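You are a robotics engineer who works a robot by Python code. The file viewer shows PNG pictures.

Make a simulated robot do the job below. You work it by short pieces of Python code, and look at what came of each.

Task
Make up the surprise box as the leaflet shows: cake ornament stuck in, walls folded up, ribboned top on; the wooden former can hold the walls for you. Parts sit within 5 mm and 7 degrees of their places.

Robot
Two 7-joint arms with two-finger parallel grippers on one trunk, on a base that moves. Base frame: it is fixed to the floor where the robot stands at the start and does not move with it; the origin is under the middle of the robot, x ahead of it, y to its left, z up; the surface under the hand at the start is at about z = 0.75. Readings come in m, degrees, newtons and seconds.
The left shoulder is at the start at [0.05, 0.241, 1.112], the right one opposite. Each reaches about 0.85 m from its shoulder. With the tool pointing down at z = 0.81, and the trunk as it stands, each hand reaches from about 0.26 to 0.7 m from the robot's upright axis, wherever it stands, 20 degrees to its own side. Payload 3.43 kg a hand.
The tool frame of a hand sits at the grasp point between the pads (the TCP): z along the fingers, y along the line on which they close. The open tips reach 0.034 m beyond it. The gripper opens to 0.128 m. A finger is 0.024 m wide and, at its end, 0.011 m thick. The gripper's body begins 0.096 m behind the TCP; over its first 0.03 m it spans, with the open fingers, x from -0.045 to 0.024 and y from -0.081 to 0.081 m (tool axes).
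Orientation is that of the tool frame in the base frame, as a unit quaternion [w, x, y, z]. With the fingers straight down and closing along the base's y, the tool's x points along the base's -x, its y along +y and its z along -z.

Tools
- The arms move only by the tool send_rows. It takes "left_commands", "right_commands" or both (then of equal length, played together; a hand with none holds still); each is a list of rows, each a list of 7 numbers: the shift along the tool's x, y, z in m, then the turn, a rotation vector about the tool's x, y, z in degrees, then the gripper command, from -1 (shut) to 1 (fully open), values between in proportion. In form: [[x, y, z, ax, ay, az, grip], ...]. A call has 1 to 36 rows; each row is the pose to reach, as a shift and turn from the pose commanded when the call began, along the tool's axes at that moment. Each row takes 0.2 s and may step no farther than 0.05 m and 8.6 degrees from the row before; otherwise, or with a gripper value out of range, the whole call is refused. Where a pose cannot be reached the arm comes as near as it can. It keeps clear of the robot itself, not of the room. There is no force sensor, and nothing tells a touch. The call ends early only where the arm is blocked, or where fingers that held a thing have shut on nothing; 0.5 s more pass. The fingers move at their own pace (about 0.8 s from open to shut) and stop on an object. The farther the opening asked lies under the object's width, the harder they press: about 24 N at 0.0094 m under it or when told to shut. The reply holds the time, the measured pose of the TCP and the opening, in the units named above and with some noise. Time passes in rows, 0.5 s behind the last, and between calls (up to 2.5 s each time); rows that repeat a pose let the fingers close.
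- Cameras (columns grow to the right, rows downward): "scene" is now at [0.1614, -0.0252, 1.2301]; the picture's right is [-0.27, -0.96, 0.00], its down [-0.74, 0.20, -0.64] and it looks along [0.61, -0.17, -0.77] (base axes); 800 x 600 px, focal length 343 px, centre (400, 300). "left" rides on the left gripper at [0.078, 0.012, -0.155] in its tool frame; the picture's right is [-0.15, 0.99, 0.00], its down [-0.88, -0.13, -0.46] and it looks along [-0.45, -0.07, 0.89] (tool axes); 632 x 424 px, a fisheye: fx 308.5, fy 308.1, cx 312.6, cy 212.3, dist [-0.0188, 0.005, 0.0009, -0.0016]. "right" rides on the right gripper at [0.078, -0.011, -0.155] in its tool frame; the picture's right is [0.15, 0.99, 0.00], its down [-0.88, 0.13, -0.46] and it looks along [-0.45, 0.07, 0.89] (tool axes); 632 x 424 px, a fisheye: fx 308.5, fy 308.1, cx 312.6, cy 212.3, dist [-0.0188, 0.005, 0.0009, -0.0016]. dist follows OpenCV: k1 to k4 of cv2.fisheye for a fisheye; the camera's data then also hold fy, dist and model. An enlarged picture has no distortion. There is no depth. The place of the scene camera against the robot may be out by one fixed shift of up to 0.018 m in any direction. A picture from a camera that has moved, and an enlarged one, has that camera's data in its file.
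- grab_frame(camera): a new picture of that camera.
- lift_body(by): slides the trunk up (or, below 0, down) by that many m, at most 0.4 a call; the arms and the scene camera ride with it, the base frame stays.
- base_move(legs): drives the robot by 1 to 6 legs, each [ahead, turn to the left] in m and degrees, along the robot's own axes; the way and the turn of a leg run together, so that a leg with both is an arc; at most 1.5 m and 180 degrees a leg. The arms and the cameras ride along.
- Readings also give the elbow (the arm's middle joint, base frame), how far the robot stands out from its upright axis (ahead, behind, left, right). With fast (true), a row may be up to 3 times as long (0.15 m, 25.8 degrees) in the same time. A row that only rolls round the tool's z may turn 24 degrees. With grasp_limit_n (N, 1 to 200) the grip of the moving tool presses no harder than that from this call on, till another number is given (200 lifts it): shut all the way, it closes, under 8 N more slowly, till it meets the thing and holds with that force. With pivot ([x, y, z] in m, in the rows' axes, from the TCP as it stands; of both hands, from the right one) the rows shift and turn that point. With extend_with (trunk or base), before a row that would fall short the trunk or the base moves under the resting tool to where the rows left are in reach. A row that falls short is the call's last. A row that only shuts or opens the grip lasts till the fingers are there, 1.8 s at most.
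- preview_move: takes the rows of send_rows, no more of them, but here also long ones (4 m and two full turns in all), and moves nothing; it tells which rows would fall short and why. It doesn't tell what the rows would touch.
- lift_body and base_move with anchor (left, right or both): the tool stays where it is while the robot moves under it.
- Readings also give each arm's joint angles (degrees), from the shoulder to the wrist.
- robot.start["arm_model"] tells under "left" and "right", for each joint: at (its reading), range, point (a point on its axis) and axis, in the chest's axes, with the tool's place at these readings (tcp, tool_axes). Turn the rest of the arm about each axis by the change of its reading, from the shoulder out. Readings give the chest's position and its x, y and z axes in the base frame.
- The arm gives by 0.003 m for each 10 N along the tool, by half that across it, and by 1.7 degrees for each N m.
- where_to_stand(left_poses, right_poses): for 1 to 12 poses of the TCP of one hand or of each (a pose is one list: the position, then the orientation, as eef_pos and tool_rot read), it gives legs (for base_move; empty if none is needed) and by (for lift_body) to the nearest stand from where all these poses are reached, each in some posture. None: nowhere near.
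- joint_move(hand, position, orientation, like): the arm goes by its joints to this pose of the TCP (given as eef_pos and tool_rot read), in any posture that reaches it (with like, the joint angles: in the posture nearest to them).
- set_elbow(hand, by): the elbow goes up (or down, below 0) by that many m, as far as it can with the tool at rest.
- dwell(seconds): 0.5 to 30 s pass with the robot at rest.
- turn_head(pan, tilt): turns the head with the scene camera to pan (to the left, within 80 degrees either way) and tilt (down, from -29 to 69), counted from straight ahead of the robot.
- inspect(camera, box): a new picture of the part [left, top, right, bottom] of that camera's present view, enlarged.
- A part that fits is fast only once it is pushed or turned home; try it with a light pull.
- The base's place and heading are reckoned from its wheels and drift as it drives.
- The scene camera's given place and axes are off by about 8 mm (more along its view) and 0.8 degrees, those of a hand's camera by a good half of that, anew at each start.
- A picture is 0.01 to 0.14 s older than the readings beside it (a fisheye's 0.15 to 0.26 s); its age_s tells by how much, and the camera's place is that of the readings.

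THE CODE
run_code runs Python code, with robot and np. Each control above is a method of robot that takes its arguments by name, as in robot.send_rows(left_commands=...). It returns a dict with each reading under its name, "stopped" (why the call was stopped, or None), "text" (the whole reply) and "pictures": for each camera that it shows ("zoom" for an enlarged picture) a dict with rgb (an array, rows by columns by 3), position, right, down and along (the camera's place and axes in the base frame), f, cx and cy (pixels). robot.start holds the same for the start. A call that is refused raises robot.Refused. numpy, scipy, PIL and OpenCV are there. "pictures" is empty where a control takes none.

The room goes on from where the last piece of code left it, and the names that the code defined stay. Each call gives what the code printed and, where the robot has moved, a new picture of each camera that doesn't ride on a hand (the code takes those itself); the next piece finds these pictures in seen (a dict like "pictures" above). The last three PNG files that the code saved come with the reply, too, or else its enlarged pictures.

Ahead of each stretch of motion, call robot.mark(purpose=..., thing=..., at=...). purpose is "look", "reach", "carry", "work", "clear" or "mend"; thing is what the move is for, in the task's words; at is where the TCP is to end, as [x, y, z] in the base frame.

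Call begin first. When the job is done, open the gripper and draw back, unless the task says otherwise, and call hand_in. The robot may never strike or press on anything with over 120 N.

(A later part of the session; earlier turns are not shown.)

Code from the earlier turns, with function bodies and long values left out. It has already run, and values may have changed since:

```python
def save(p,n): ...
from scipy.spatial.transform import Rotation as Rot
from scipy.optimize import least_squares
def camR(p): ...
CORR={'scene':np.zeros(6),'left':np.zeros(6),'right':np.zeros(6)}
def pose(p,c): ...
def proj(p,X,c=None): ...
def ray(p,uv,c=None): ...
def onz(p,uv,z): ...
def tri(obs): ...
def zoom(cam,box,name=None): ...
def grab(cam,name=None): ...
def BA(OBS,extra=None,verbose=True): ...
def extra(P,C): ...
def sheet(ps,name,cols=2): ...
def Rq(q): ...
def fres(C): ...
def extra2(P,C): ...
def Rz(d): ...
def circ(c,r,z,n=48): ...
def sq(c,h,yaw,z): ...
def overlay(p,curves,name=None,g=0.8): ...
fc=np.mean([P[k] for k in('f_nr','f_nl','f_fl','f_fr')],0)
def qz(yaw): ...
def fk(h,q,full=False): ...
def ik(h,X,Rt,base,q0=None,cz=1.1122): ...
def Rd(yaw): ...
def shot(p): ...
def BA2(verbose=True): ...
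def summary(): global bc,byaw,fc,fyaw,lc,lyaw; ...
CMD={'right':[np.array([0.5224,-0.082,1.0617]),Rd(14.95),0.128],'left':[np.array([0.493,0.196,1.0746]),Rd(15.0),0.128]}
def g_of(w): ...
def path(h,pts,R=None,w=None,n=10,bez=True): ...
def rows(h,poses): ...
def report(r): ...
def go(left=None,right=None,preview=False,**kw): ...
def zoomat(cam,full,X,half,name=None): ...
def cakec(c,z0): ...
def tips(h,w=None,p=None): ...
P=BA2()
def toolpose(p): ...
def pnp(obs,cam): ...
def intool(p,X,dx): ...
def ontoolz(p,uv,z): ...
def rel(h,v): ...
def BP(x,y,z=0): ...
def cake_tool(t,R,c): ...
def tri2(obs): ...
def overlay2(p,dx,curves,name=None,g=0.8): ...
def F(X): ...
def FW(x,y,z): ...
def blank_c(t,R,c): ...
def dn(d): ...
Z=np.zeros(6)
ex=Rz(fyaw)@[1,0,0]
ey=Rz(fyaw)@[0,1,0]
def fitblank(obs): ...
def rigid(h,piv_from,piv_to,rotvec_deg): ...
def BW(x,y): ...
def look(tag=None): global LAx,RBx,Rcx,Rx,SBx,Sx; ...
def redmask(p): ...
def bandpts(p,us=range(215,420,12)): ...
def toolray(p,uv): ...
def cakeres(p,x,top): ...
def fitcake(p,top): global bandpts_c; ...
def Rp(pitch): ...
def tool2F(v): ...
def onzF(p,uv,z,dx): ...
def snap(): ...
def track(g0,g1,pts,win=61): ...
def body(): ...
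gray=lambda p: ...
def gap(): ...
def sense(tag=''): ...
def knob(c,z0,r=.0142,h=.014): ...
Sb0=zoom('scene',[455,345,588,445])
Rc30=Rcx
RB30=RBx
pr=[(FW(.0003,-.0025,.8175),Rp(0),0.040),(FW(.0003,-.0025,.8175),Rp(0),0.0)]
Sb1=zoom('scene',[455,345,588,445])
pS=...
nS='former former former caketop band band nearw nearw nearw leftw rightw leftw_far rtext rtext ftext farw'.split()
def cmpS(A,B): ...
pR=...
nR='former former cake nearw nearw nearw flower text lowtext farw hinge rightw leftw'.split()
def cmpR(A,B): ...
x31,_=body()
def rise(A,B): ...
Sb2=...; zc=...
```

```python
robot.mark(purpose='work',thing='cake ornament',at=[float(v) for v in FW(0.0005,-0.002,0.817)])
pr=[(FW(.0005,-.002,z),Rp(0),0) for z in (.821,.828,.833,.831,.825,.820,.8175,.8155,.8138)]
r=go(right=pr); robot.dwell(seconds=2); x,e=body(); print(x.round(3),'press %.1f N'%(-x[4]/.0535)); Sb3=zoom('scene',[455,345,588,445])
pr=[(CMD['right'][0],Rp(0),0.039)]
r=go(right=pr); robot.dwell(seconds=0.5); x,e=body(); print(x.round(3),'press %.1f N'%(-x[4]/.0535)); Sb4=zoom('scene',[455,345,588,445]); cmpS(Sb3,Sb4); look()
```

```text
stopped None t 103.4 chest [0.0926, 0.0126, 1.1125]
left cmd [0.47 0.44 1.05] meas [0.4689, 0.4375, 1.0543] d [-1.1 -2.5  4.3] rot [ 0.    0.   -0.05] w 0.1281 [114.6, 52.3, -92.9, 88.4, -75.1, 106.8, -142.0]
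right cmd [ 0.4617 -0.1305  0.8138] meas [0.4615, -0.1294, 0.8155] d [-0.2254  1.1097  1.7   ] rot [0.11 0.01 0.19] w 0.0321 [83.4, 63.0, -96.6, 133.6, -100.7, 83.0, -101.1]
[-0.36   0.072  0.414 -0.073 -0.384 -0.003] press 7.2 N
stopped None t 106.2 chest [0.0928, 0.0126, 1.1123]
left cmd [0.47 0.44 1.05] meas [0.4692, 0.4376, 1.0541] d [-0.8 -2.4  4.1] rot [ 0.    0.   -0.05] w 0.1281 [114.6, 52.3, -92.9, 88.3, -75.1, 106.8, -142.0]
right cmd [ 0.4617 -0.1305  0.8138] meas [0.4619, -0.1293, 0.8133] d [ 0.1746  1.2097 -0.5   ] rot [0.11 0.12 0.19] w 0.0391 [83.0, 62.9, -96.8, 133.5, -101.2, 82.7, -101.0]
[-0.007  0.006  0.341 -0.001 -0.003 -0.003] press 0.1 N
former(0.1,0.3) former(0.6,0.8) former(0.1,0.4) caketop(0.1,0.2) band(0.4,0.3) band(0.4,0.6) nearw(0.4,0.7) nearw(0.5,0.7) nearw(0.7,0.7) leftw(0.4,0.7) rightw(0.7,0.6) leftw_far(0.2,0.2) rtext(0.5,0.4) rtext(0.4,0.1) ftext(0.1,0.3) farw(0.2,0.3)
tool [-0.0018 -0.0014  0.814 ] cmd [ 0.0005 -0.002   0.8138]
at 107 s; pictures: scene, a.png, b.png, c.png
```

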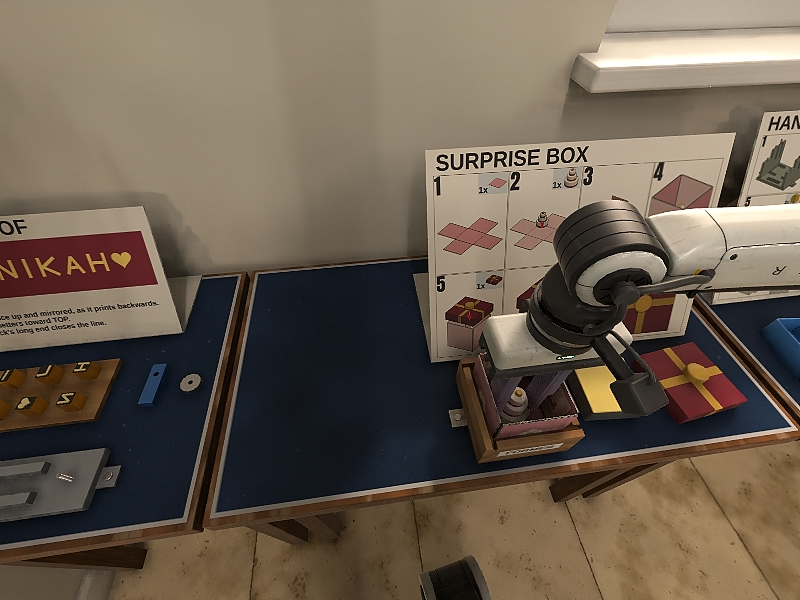

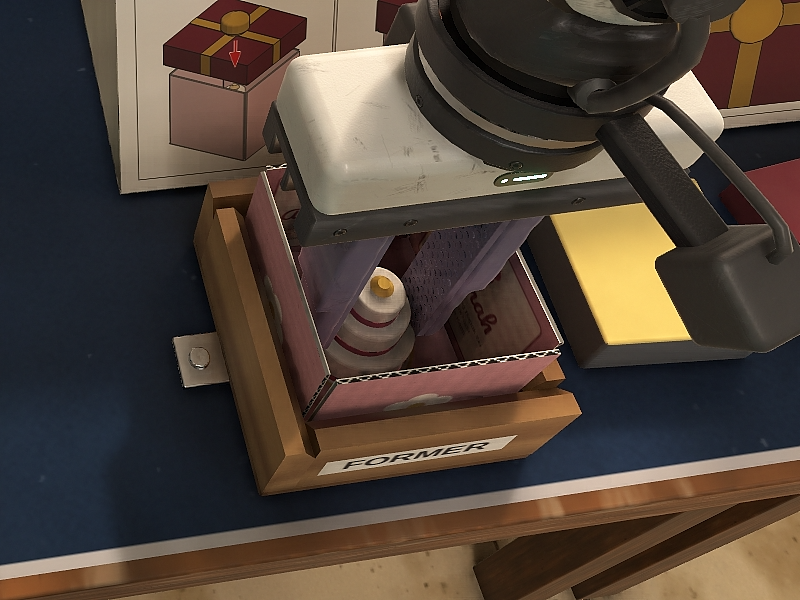

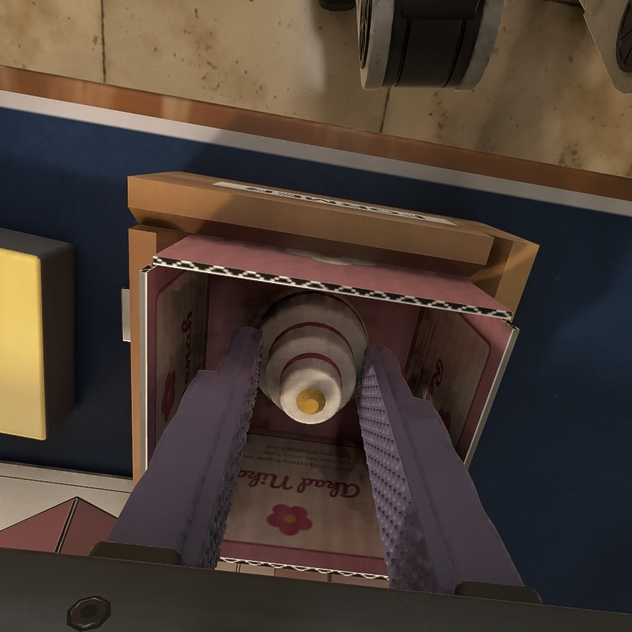

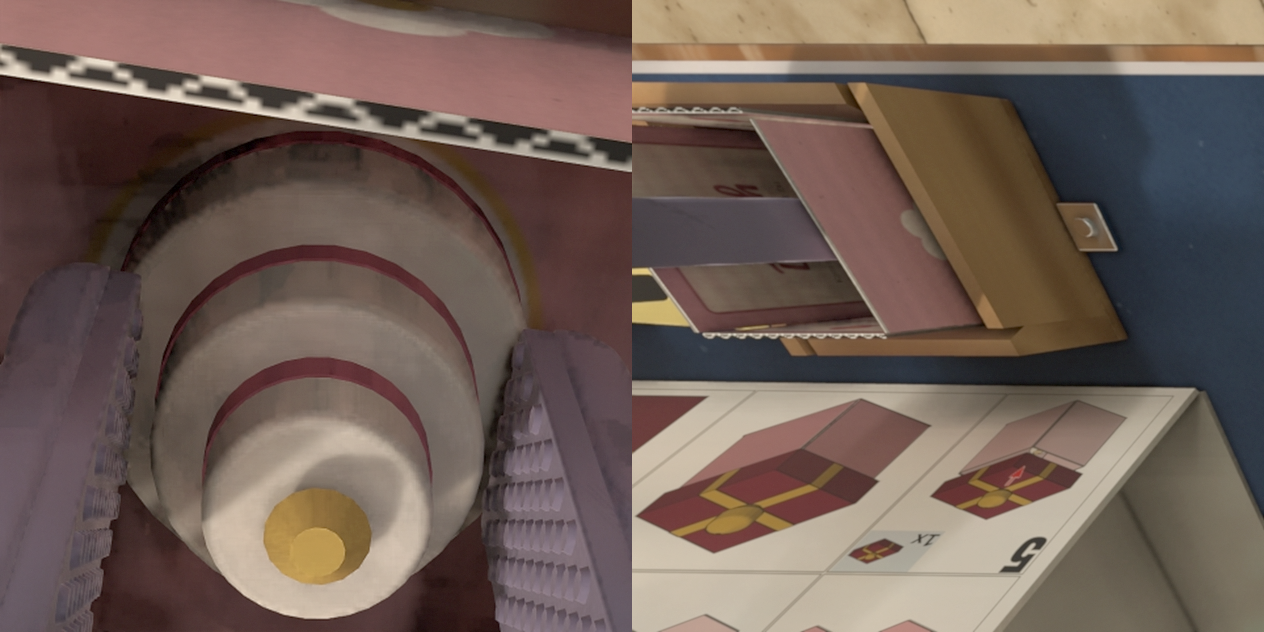

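```python
robot.mark(purpose='work',thing='cake ornament',at=[float(v) for v in FW(0.0005,-0.002,0.812)])
pr=[(FW(x,-.002,z),Rp(0),0.039) for x,z in ((.0005,.8125),(.0005,.8103),(.0007,.808),(.0008,.8058))]
r=go(right=pr); robot.dwell(seconds=3); x,e=body(); print(x.round(3),'press %.1f N'%(-x[4]/.0535)); Sb5=zoom('scene',[455,345,588,445],'a.png'); cmpS(Sb4,Sb5)
```

```text
stopped None t 107.8 chest [0.0916, 0.0116, 1.1115]
left cmd [0.47 0.44 1.05] meas [0.4683, 0.4391, 1.0524] d [-1.7 -0.9  2.4] rot [-0.1  -0.13 -0.05] w 0.1281 [114.5, 52.3, -92.9, 88.4, -75.1, 106.7, -142.0]
right cmd [ 0.462  -0.1305  0.8058] meas [0.4614, -0.1286, 0.8112] d [-0.6232  1.8733  5.4   ] rot [ 0.01 -0.23  0.19] w 0.0388 [82.6, 63.0, -96.9, 133.4, -101.8, 82.6, -101.0]
[-0.97   0.174  0.532 -0.19  -1.037 -0.01 ] press 19.4 N
former(-0.2,-1.0) former(-1.4,-2.1) former(-0.2,-0.9) caketop(-1.2,-1.4) band(-0.8,-1.3) band(-1.6,-1.8) nearw(-0.7,-2.1) nearw(-1.1,-2.1) nearw(-1.5,-1.9) leftw(-0.8,-2.1) rightw(-1.6,-1.9) leftw_far(-0.5,-0.9) rtext(-1.1,-1.4) rtext(-1.1,-1.2) ftext(-0.4,-0.8) farw(-0.5,-1.0)
at 111 s; pictures: scene, a.png
```

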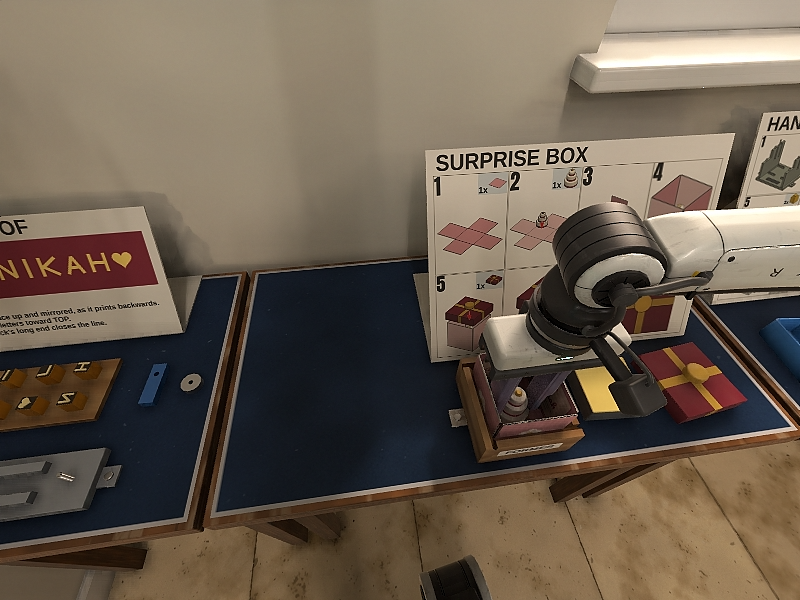

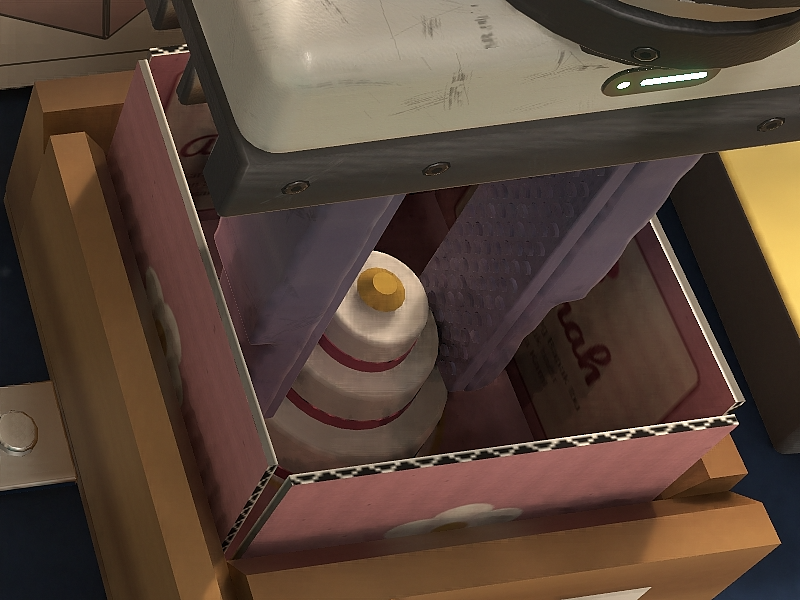

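```python
robot.mark(purpose='clear',thing='cake ornament',at=[float(v) for v in FW(0.0005,-0.002,0.895)])
pr=[(FW(x,-.002,z),Rp(0),w) for x,z,w in ((.0007,.8073,.039),(.0007,.8088,.039),(.0006,.810,.039),(.0005,.811,.039),(.0005,.812,.039),(.0005,.8145,.039),(.0005,.821,.039),(.0005,.833,.039),(.0005,.851,.043),(.0005,.872,.046),(.0005,.888,.048),(.0005,.895,.05))]
r=go(right=pr)
Sb6=zoom('scene',[455,345,588,445],'a.png'); cmpS(Sb4,Sb6)
Rtop=grab('right'); RBtop=zoom('right',[220,70,410,260],'b.png')
pr=path('right',[[0.475,-0.25,0.915],[lc[0],lc[1]-0.002,0.91],[lc[0],lc[1]-0.002,0.836]],Rd(lyaw),0.056,n=11)
rr=go(right=pr,preview=True)
```

```text
stopped None t 113.7 chest [0.0911, 0.0138, 1.113]
left cmd [0.47 0.44 1.05] meas [0.47, 0.4387, 1.0515] d [ 0.  -1.3  1.5] rot [ 0.    0.   -0.05] w 0.1281 [114.6, 52.3, -92.9, 88.3, -75.1, 106.8, -142.0]
right cmd [ 0.4617 -0.1305  0.895 ] meas [0.4628, -0.1298, 0.8953] d [1.0746 0.7097 0.3   ] rot [ 0.13 -0.22 -0.38] w 0.0499 [91.9, 63.9, -87.7, 134.8, -86.7, 92.1, -100.9]
former(0.1,0.0) former(0.0,0.0) former(0.1,0.0) caketop(0.2,-0.1) band(0.7,0.1) band(0.7,-0.1) nearw(0.2,0.0) nearw(0.2,0.0) nearw(0.1,0.0) leftw(-0.0,-0.0) rightw(-0.1,0.0) leftw_far(0.1,0.1) rtext(0.0,-0.1) rtext(0.3,0.3) ftext(-0.2,0.1) farw(0.2,0.1)
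every row is in reach
at 114 s; pictures: scene, a.png, b.png
```

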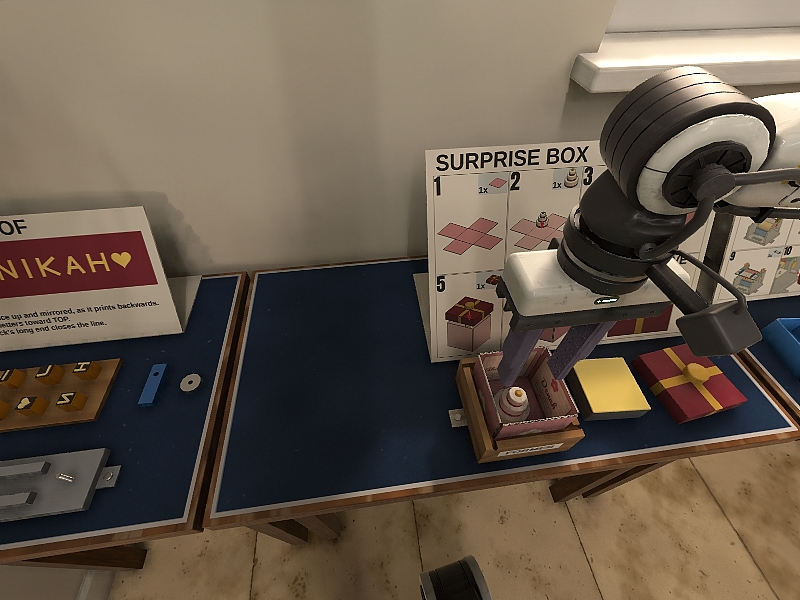

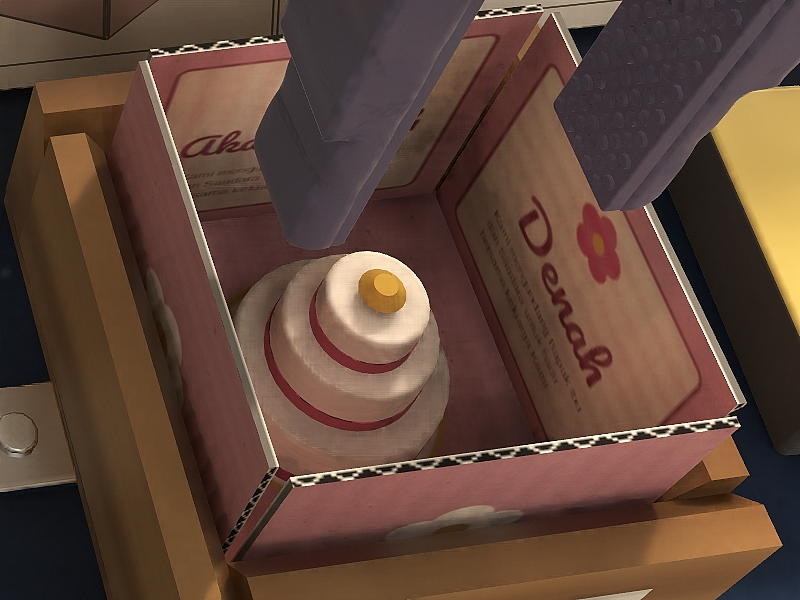

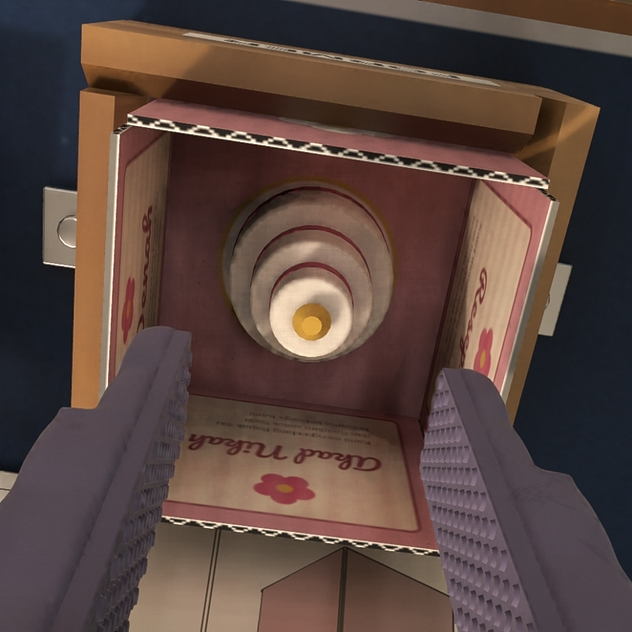

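```python
dt=pnp([(RBtop,P['f_nr'],(82,24)),(RBtop,P['f_nl'],(600,107)),(RBtop,P['f_nr_b'],(134,20)),(RBtop,P['br_n'],(572,264)),(RBtop,P['br_f'],(553,337))],'right')
st_=pnp([(Sb6,P['f_nr'],(782,546)),(Sb6,P['f_fl'],(35,84))],'scene')
for nm,o in {'near wall outer right':[(Sb6,(740,425),st_),(RBtop,(127,114),dt)],'near wall outer left':[(Sb6,(292,487),st_),(RBtop,(549,180),dt)],'near wall inner left':[(Sb6,(289,478),st_),(RBtop,(547,189),dt)],'left wall near outer':[(Sb6,(270,468),st_),(RBtop,(559,201),dt)],'right wall near outer':[(Sb6,(747,403),st_),(RBtop,(111,133),dt)],'cake top':[(Sb6,(386,285),st_),(RBtop,(311,326),dt)]}.items():
    X,e=tri2(o); print(nm,F(X),e)
for nm,uv in {'far outer left':(149,49),'far outer right':(539,4),'left far outer':(138,62),'right far outer':(558,13)}.items(): print(nm,onzF(Sb6,uv,.8422,st_))
print('far edge by hand',onzF(RBtop,(170,523),.8422,dt),onzF(RBtop,(430,555),.8422,dt))
robot.mark(purpose='reach',thing='ribboned top',at=[float(lc[0]),float(lc[1]),0.811])
r=go(right=pr); robot.dwell(seconds=0.5)
Rl=grab('right'); RLz=zoom('right',[215,55,405,245],'a.png'); Sl=zoom('scene',[630,320,763,420],'b.png')
print({k:proj(RLz,P[k]).round(1).tolist() for k in P if k[:3] in('lid',)},toolpose(Rl)[0])
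```

```text
pnp [ 1.1489  0.4068 -1.2617] [ 0.025  -0.1254 -0.1092] rms 1.5999815135277125
pnp [ 0.2257  0.0019 -0.484 ] [-0.0142  0.0294 -0.0141] rms 0.08440108382346181
near wall outer right [-0.0466 -0.0443  0.8413] [0.06, 0.06]
near wall outer left [-0.0466  0.0437  0.8421] [0.09, 0.09]
near wall inner left [-0.0449  0.0438  0.8422] [0.17, 0.17]
left wall near outer [-0.0429  0.0468  0.8426] [0.09, 0.09]
right wall near outer [-0.0426 -0.0474  0.8416] [0.12, 0.12]
cake top [0.0004 0.0005 0.8146] [0.29, 0.29]
far outer left [0.0471 0.0436 0.8422]
far outer right [ 0.0468 -0.0436  0.8422]
left far outer [0.0443 0.0469 0.8422]
right far outer [ 0.0441 -0.0467  0.8422]
far edge by hand [ 0.0478 -0.0283  0.8422] [0.0475 0.0382 0.8422]
stopped None t 116.2 chest [0.0913, 0.0133, 1.1116]
left cmd [0.47 0.44 1.05] meas [0.47, 0.4387, 1.0515] d [ 0.  -1.3  1.5] rot [ 0.    0.   -0.05] w 0.1281 [114.0, 52.3, -92.0, 88.3, -75.4, 107.2, -142.0]
right cmd [ 0.4997 -0.3985  0.836 ] meas [0.4987, -0.3995, 0.8351] d [-1.0027 -0.9878 -0.9   ] rot [ 0.33  0.15 -0.41] w 0.0562 [87.1, 104.4, -95.6, 116.2, -92.8, 82.3, -166.4]
{'lid_nl': [586.5, 239.1], 'lid_nr': [140.9, 175.5], 'lid_fl': [489.4, 612.3], 'lid_fr': [124.4, 568.1], 'lid_nl_b': [564.4, 223.3]} [ 0.4989 -0.3996  0.835 ]
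at 117 s; pictures: scene, a.png, b.png
```

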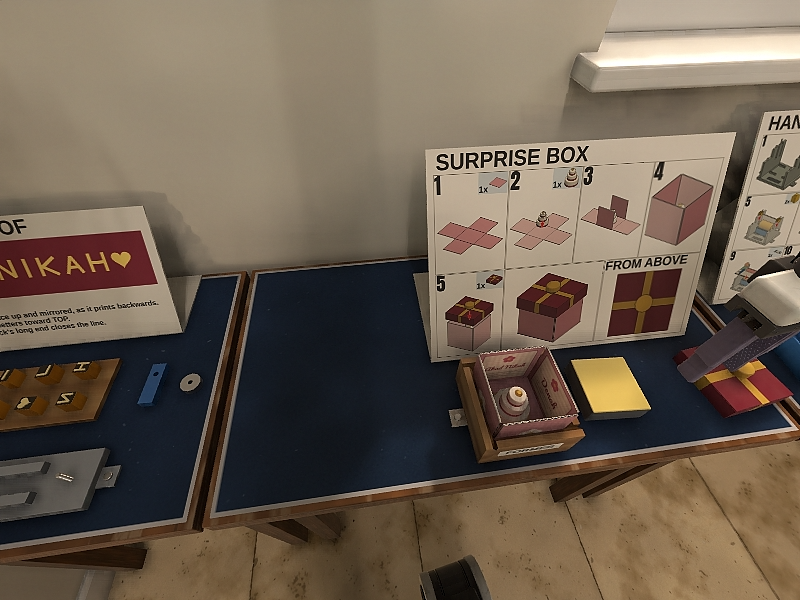

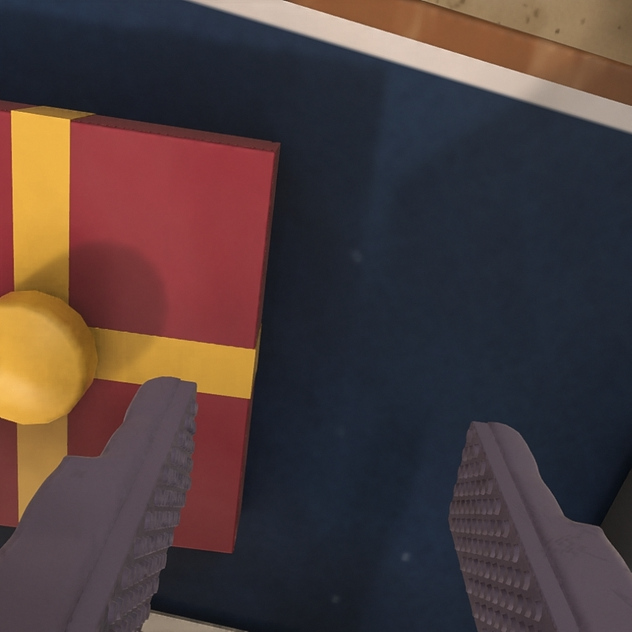

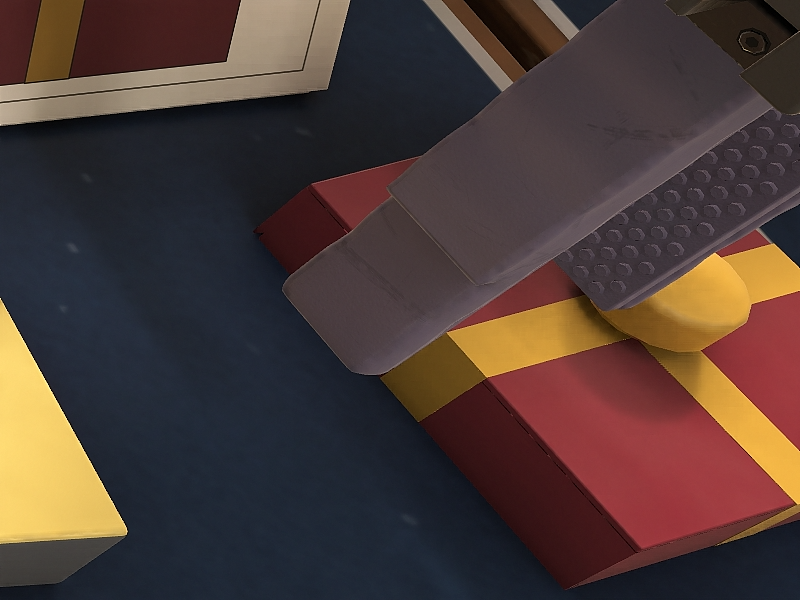

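```python
print(min(p[2] for p,_,_ in pr)-0.034)
Rl=grab('right','c.png'); RLz=zoom('right',[125,50,325,250],'a.png'); Sl=zoom('scene',[667,330,800,430],'b.png')
Sb7=zoom('scene',[455,345,588,445]); cmpS(Sb6,Sb7)
```

```text
0.8019999999999999
former(0.4,-1.4) former(1.3,-1.2) former(0.5,-1.7) caketop(0.7,-1.3) band(1.1,-1.1) band(-0.1,-1.4) nearw(0.8,-1.3) nearw(0.9,-1.3) nearw(1.2,-1.4) leftw(0.6,-1.3) rightw(1.3,-1.4) leftw_far(0.6,-1.6) rtext(1.0,-1.2) rtext(0.9,-1.1) ftext(0.6,-1.4) farw(0.6,-1.6)
at 117 s; pictures: c.png, a.png, b.png
```

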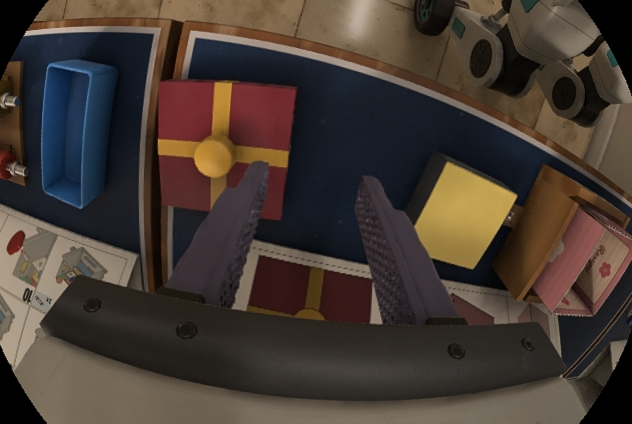

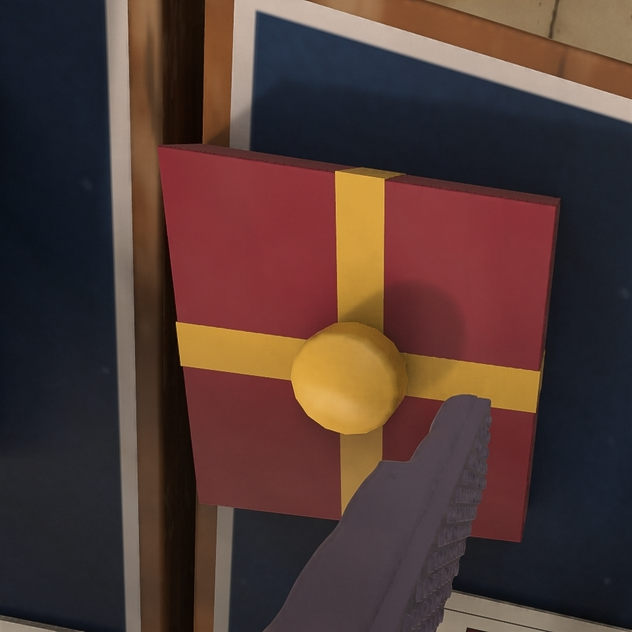

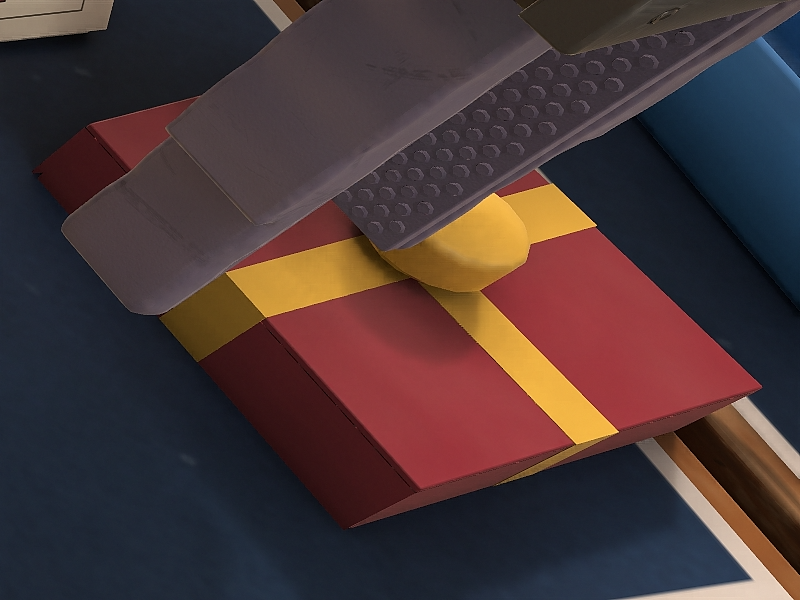

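```python
def fitlid(obs,x0,tiltw=0.3):
    def res(x):
        Q=Rot.from_rotvec(x[3:6],degrees=True).as_matrix()
        return np.r_[np.concatenate([proj(p,x[:3]+Q@np.array(v),CORR[p['cam']]+dx)-uv for p,dx,v,uv in obs]),(x[3:5]-x0[3:5])*tiltw]
    s=least_squares(res,x0,x_scale=[.001]*3+[1]*3); print('lid',s.x[:3],s.x[3:].round(2),'rms',np.sqrt(np.mean(s.fun**2)).round(2)); return s.x
h=.0489
xl=fitlid([(RLz,Z,(-h,-h,0),(158,148)),(RLz,Z,(-h,h,0),(557,205)),(RLz,Z,(h,h,0),(521,542)),(RLz,Z,(h,-h,0),(198,502))],np.r_[.5,-.46,.774,0,0,13],5)
xs=fitlid([(Sl,Z,(-h,-h,0),(762,387)),(Sl,Z,(-h,h,0),(419,489)),(Sl,Z,(h,h,0),(88,125)),(Sl,Z,(-h,h,-.0225),(347,528))],np.r_[.5,-.46,.774,0,0,13],5)
t,R=toolpose(Rl); D=xl[:3]-t; print('offset',D,'tool yaw',np.degrees(np.arctan2(-R[1,0],-R[0,0])))
hov=CMD['right'][0]+[D[0],D[1],0]; hov[2]=0.828
pr=path('right',[(CMD['right'][0]+hov)/2+[0,0,.006],hov+[0,0,.008],hov],Rd(0),0.052,n=7)
rr=go(right=pr,preview=True)
```

```text
lid [ 0.5083 -0.4666  0.7738] [-0.04 -0.01 13.66] rms 0.92
lid [ 0.5081 -0.4647  0.7742] [-0.15  0.14 13.67] rms 0.54
offset [ 0.0094 -0.0669 -0.0612] tool yaw 13.418897625655976
every row is in reach
at 117 s; pictures: scene
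```

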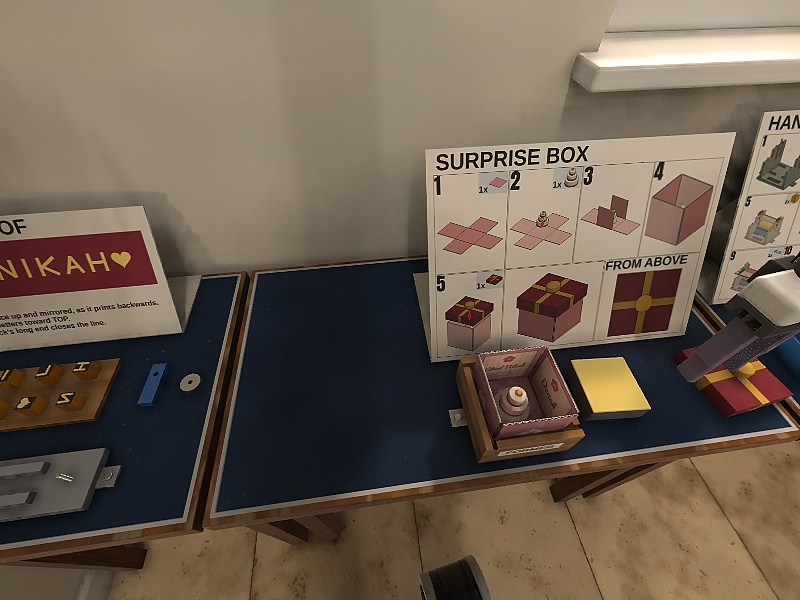

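```python
robot.mark(purpose='reach',thing='ribboned top',at=[float(hov[0]),float(hov[1]),0.811])
r=go(right=pr); robot.dwell(seconds=0.5)
Rl=grab('right'); RLz=zoom('right',[205,45,415,255],'a.png'); print(toolpose(Rl)[0])
print(proj(RLz,sq(xl,h,xl[5],xl[2])).round(1))
```

```text
stopped None t 118.5 chest [0.0921, 0.0121, 1.1112]
left cmd [0.47 0.44 1.05] meas [0.4701, 0.4386, 1.0514] d [ 0.1 -1.4  1.4] rot [ 0.    0.   -0.05] w 0.1281 [115.0, 52.3, -93.5, 88.3, -74.9, 106.5, -142.1]
right cmd [ 0.5091 -0.4654  0.828 ] meas [0.5089, -0.4659, 0.8276] d [-0.1554 -0.456  -0.4   ] rot [ 0.34  0.34 -0.11] w 0.0531 [89.0, 106.1, -98.2, 104.4, -91.6, 81.3, -166.5]
[ 0.5088 -0.4684  0.8281]
[[513.  556.8]
 [180.7 584.5]
 [108.1 240.3]
 [518.7 198.6]
 [513.  556.8]]
at 119 s; pictures: scene, a.png
```

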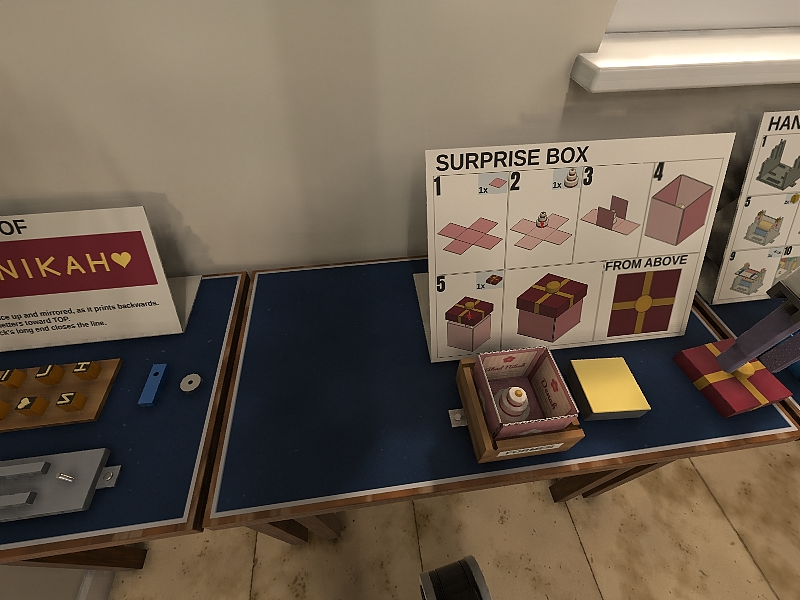

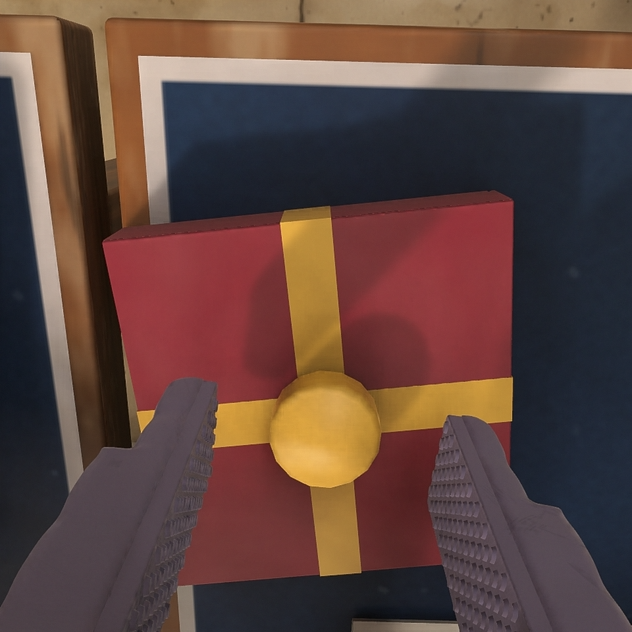

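```python
w_=.0062
xl=fitlid([(RLz,Z,(-h,-h,0),(103,242)),(RLz,Z,(-h,h,0),(513,200)),(RLz,Z,(h,w_,0),(361,573)),(RLz,Z,(h,-w_,0),(320,576)),(RLz,Z,(-w_,h,0),(512,377)),(RLz,Z,(w_,h,0),(511,422)),(RLz,Z,(-h,h,-.0225),(495,191)),(RLz,Z,(-h,-h,-.0225),(125,228))],np.r_[.5,-.46,.774,0,0,13],3)
t,R=toolpose(Rl); v=(xl[:3]-t)@R; print('lid in tool',v)
assert np.hypot(v[0],v[1])<.005 and abs(v[2]-.054)<.003
tgt=rel('right',[v[0],v[1]-.0005,v[2]-0.0365])
pr=path('right',[tgt],w=0.044,n=4); pr+=[(tgt,CMD['right'][1],0.0)]
r=go(right=pr,grasp_limit_n=20); robot.dwell(seconds=0.5)
Rl=grab('right'); RLz=zoom('right',[205,65,415,275],'a.png')
```

```text
lid [ 0.5087 -0.4678  0.7747] [ 0.25 -0.29 13.57] rms 0.69
lid in tool [-0.0002  0.0003  0.0534]
stopped None t 121.1 chest [0.0921, 0.0121, 1.1112]
left cmd [0.47 0.44 1.05] meas [0.47, 0.4386, 1.0515] d [ 0.  -1.4  1.5] rot [ 0.    0.   -0.05] w 0.1281 [115.0, 52.3, -93.5, 88.3, -74.9, 106.5, -142.1]
right cmd [ 0.5092 -0.4656  0.8111] meas [0.5069, -0.4651, 0.8121] d [-2.3317  0.5251  1.0132] rot [ 0.34 -0.11 -0.  ] w 0.0267 [87.6, 105.8, -100.1, 104.5, -92.3, 77.6, -166.1]
at 122 s; pictures: scene, a.png
```

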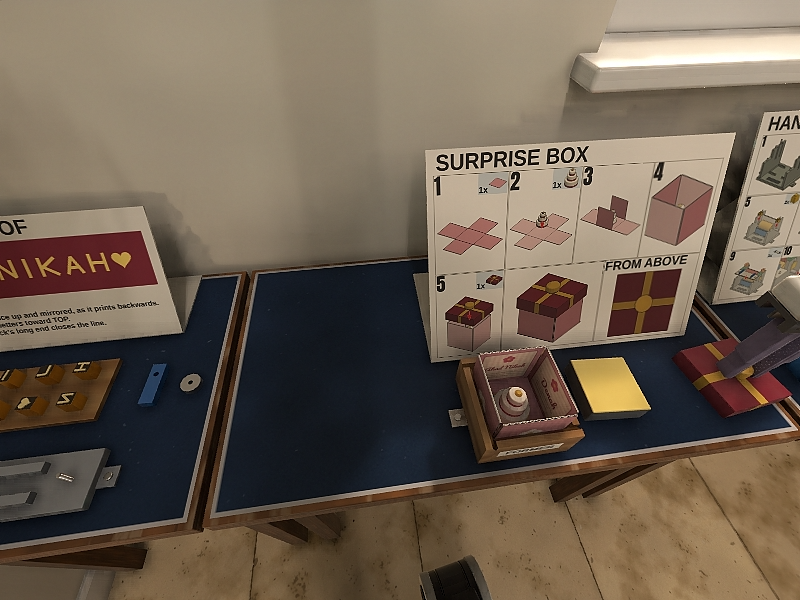

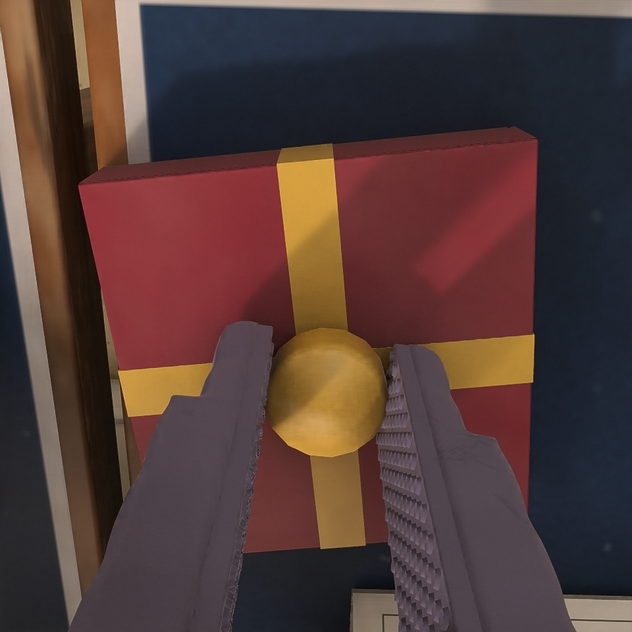

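```python
xl=fitlid([(RLz,Z,(-h,-h,0),(79,184)),(RLz,Z,(-h,h,0),(538,139)),(RLz,Z,(h,w_,0),(366,545)),(RLz,Z,(h,-w_,0),(321,548)),(RLz,Z,(-w_,h,0),(534,335)),(RLz,Z,(w_,h,0),(533,382)),(RLz,Z,(-w_,-h,0),(118,370)),(RLz,Z,(w_,-h,0),(128,417)),(RLz,Z,(-h,h,-.0225),(517,127)),(RLz,Z,(-h,-h,-.0225),(106,167))],np.r_[.5,-.46,.774,0,0,13],3)
t,R=toolpose(Rl); LT=(xl[:3]-t)@R; LR=R.T@Rot.from_rotvec(xl[3:],degrees=True).as_matrix(); print(LT); RL_grip=RLz
HI,HL,ZT=.0469,.0225,.8422
def lidpose(off,zc,tilt,corr=(0,0,0),dyaw=0):
    # off: outward offset of the lid's far-right inner bottom corner from the box corner; zc: its height over the wall tops
    Ql=Rot.from_rotvec(tilt*(ex+ey),degrees=True).as_matrix()@Rz(fyaw+dyaw)
    c=FW(HI+off+corr[0],-HI-off+corr[1],ZT+zc+corr[2])-Ql@np.array([HI,-HI,-HL]); Rt=Ql@LR.T
    return (c-Rt@LT,Rt,0.0)
cor0=np.array([0,-0.0015,0]); pe,Re,_=lidpose(.003,.007,4.5,cor0,0.2); p0=CMD['right'][0]; print(F(pe))
pr=path('right',[p0+[0,0.002,0.025],[0.50,-0.42,0.885],[0.482,-0.30,0.925],[0.472,-0.19,0.932],pe],Re,n=15,bez=False)
rr=go(right=pr,preview=True)
if 'every row is in reach' in rr['text']:
    robot.mark(purpose='carry',thing='ribboned top',at=[float(v) for v in lidpose(0,-.0205,0,cor0)[0]])
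    r=go(right=pr); robot.dwell(seconds=0.5)
    def look2():
        global Rx,RLz,Sz,Lz
        Rx=grab('right'); print('tool',F(toolpose(Rx)[0]),'cmd',F(CMD['right'][0]))
        RLz=zoom('right',[205,65,415,275],'a.png'); Sz=zoom('scene',[448,335,628,470],'b.png'); Lz=zoom('left',[0,88,66,154],'c.png')
    look2()
```

```text
lid [ 0.5083 -0.4651  0.7761] [ 0.29 -0.24 13.56] rms 0.95
[0.0002 0.0006 0.0369]
[ 0.0079 -0.0102  0.9155]
every row is in reach
stopped None t 125.1 chest [0.0919, 0.0129, 1.1116]
left cmd [0.47 0.44 1.05] meas [0.47, 0.4386, 1.0516] d [ 0.  -1.4  1.6] rot [ 0.    0.   -0.05] w 0.1281 [115.1, 52.2, -93.5, 88.2, -74.8, 106.7, -142.1]
right cmd [ 0.47   -0.1377  0.9155] meas [0.4698, -0.137, 0.9162] d [-0.2252  0.7406  0.6839] rot [ 0.09  0.17 -0.3 ] w 0.0265 [94.4, 67.3, -86.4, 129.8, -77.9, 92.0, -95.4]
tool [ 0.0067 -0.0094  0.9171] cmd [ 0.0079 -0.0102  0.9155]
at 126 s; pictures: scene, a.png, b.png, c.png
```

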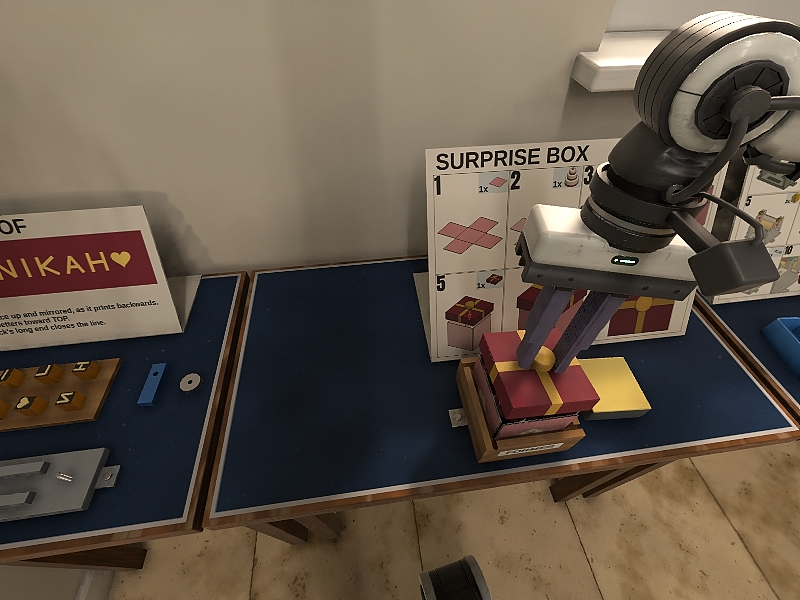

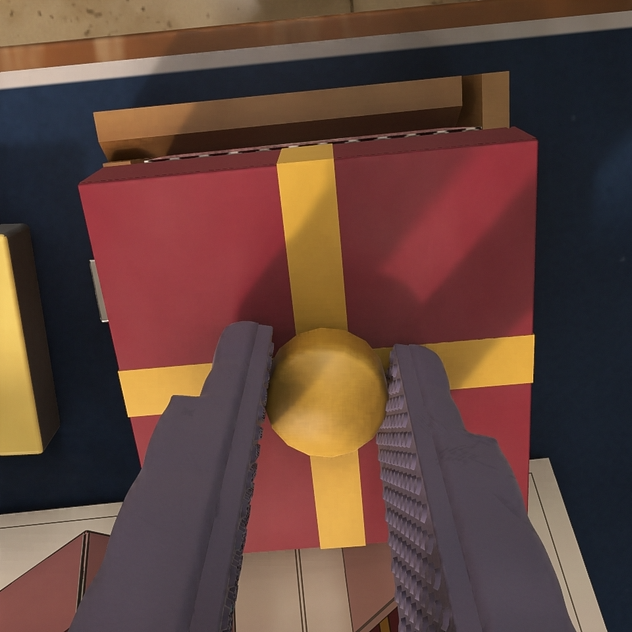

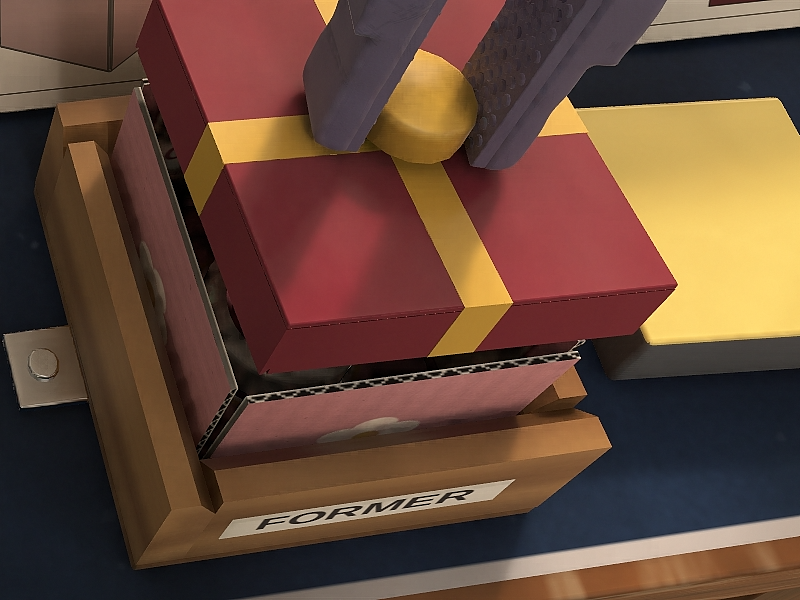

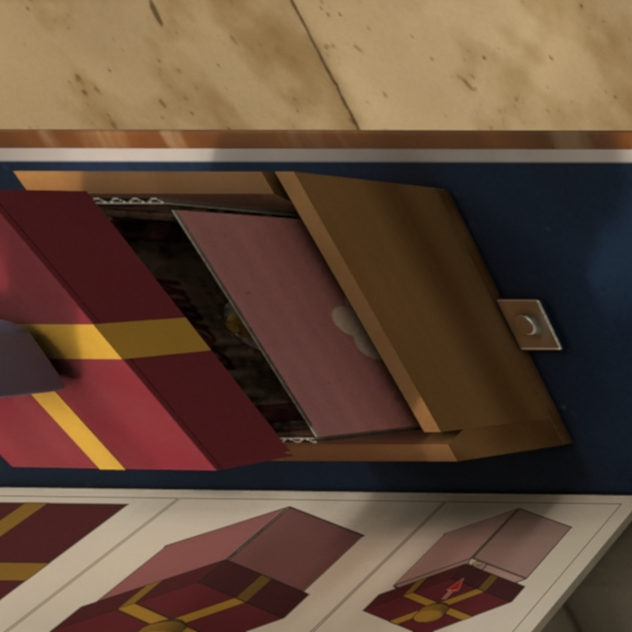

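```python
WN_R,WN_L,WL_N,WL_F,WF_L=FW(-.0466,-.044,.842),FW(-.0466,.0437,.8422),FW(-.0429,.0468,.8424),FW(.0443,.0469,.8422),FW(.0471,.0436,.8422)
dr=pnp([(RLz,P['f_nr'],(93,112)),(RLz,P['f_nl'],(510,71)),(RLz,WN_R,(143,160)),(RLz,WN_L,(477,127)),(RLz,P['st_fl'],(42,454)),(RLz,P['st_nl'],(6,234))],'right')
ds=pnp([(Sz,P['f_nr'],(613,447)),(Sz,P['f_nl'],(172,509)),(Sz,P['f_fl'],(57,104)),(Sz,P['f_nl_b'],(135,570)),(Sz,WN_R,(579,357)),(Sz,WN_L,(247,403)),(Sz,WL_N,(231,389)),(Sz,WL_F,(133,88))],'scene')
dl=pnp([(Lz,P['f_nr'],(13,170)),(Lz,P['f_nl'],(294,171)),(Lz,P['f_fl'],(456,461)),(Lz,P['br_f'],(563,350)),(Lz,P['br_n'],(539,299)),(Lz,WL_N,(175,210)),(Lz,WL_F,(317,437))],'left')
ob=[(RLz,dr,(-h,-h,0),(79,184)),(RLz,dr,(-h,h,0),(538,139)),(RLz,dr,(h,w_,0),(366,545)),(RLz,dr,(h,-w_,0),(321,548)),(RLz,dr,(-w_,h,0),(534,335)),(RLz,dr,(w_,h,0),(533,382)),(RLz,dr,(-w_,-h,0),(118,370)),(RLz,dr,(w_,-h,0),(128,417)),(RLz,dr,(-h,h,-HL),(517,127)),(RLz,dr,(-h,-h,-HL),(106,167)),
(Sz,ds,(-h,-h,0),(678,284)),(Sz,ds,(-h,h,0),(290,325)),(Sz,ds,(-h,h,-HL),(261,375)),(Sz,ds,(-h,-h,-HL),(632,335)),(Sz,ds,(h,h,-HL),(135,46)),
(Lz,dl,(-h,h,-HL),(89,191)),(Lz,dl,(h,h,-HL),(290,455)),(Lz,dl,(h,h,0),(214,471))]
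xl=fitlid(ob,np.r_[FW(0,0,.88),4,5,7],0.01)
def corners(xl):
    Q=Rot.from_rotvec(xl[3:],degrees=True).as_matrix()
    for nm,v in {'far right':(HI,-HI),'near right':(-HI,-HI),'far left':(HI,HI),'near left':(-HI,HI)}.items(): print(nm,((F(xl[:3]+Q@np.array([v[0],v[1],-HL]))-[v[0],v[1],ZT])*1000).round(1))
    print('rot in F',Rot.from_matrix(Rz(-fyaw)@Q).as_rotvec(degrees=True).round(2))
corners(xl)
print([ (proj(p,xl[:3]+Rot.from_rotvec(xl[3:],degrees=True).apply(v),CORR[p['cam']]+dx)-uv).round(1).tolist() for p,dx,v,uv in ob])
```

```text
pnp [1.8264 0.6528 0.4766] [ 0.1662 -0.0045  0.012 ] rms 1.4505413987039655
pnp [ 0.74   -0.0142 -0.7492] [-0.0031 -0.0312  0.0374] rms 0.6533959920893132
pnp [-1.5906 -1.4171  1.3726] [ 0.1581  0.1178 -0.0481] rms 1.077917936307926
lid [ 0.4654 -0.1319  0.8788] [3.66 4.77 6.98] rms 2.3
far right [ 1.9 -2.   7.3]
near right [ 2.2 -2.3 14.7]
far left [ 2.2 -2.3 13.7]
near left [ 2.5 -2.5 21.1]
rot in F [3.94 4.54 0.02]
[[1.0, -1.1], [-0.9, -0.6], [0.4, -2.8], [-0.8, -2.0], [-2.0, -3.7], [-2.3, -1.8], [2.6, -1.8], [2.9, -1.7], [-3.1, 0.6], [-1.8, 0.7], [-1.8, 0.4], [-4.0, 0.6], [-2.9, -3.9], [0.9, -5.1], [1.0, -3.8], [-5.0, 0.7], [-1.6, 2.4], [1.3, -0.1]]
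at 126 s; pictures: none, as the robot has not moved
```

```python
for nm,sel in (('hand',ob[:10]),('hand+scene',ob[:15]),('scene+left',ob[10:]),('hand+left',ob[:10]+ob[15:])):
    print(nm); x_=fitlid(sel,xl,1); corners(x_)
Q=Rot.from_rotvec(xl[3:],degrees=True).as_matrix()
def lidc(xl):
    Q=Rot.from_rotvec(xl[3:],degrees=True).as_matrix(); return [sq([0,0],h,0,z)@Q.T+xl[:3] for z in (0,-HL)]
overlay2(Lz,dl,lidc(xl)+[sq(fc,.0469,fyaw,ZT)],'a.png',g=.55);overlay2(Sz,ds,lidc(xl)+[sq(fc,.0469,fyaw,ZT)],'b.png',g=.6);
```

```text
hand
lid [ 0.4654 -0.1321  0.8803] [4.66 4.9  7.04] rms 0.92
far right [ 1.9 -1.7  7.9]
near right [ 2.2 -2.2 15.5]
far left [ 2.1 -2.1 16. ]
near left [ 2.4 -2.5 23.5]
rot in F [4.95 4.6  0.08]
hand+scene
lid [ 0.4653 -0.132   0.8793] [4.38 5.18 7.12] rms 2.03
far right [ 1.8 -1.6  6.9]
near right [ 2.1 -2.2 14.9]
far left [ 1.8 -1.9 14.6]
near left [ 2.2 -2.5 22.6]
rot in F [4.68 4.9  0.17]
scene+left
lid [ 0.4654 -0.1327  0.8773] [4.11 4.7  7.19] rms 1.84
far right [ 2.1 -2.5  5.5]
near right [ 2.3 -3.1 12.7]
far left [ 2.  -2.8 12.7]
near left [ 2.3 -3.4 19.9]
rot in F [4.38 4.44 0.23]
hand+left
lid [ 0.4655 -0.1317  0.8794] [2.89 4.5  6.71] rms 1.69
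far right [ 1.9 -2.4  8.7]
near right [ 2.2 -2.2 15.8]
far left [ 2.6 -2.6 13.9]
near left [ 2.8 -2.3 20.9]
rot in F [ 3.15  4.31 -0.25]
at 126 s; pictures: a.png, b.png
```

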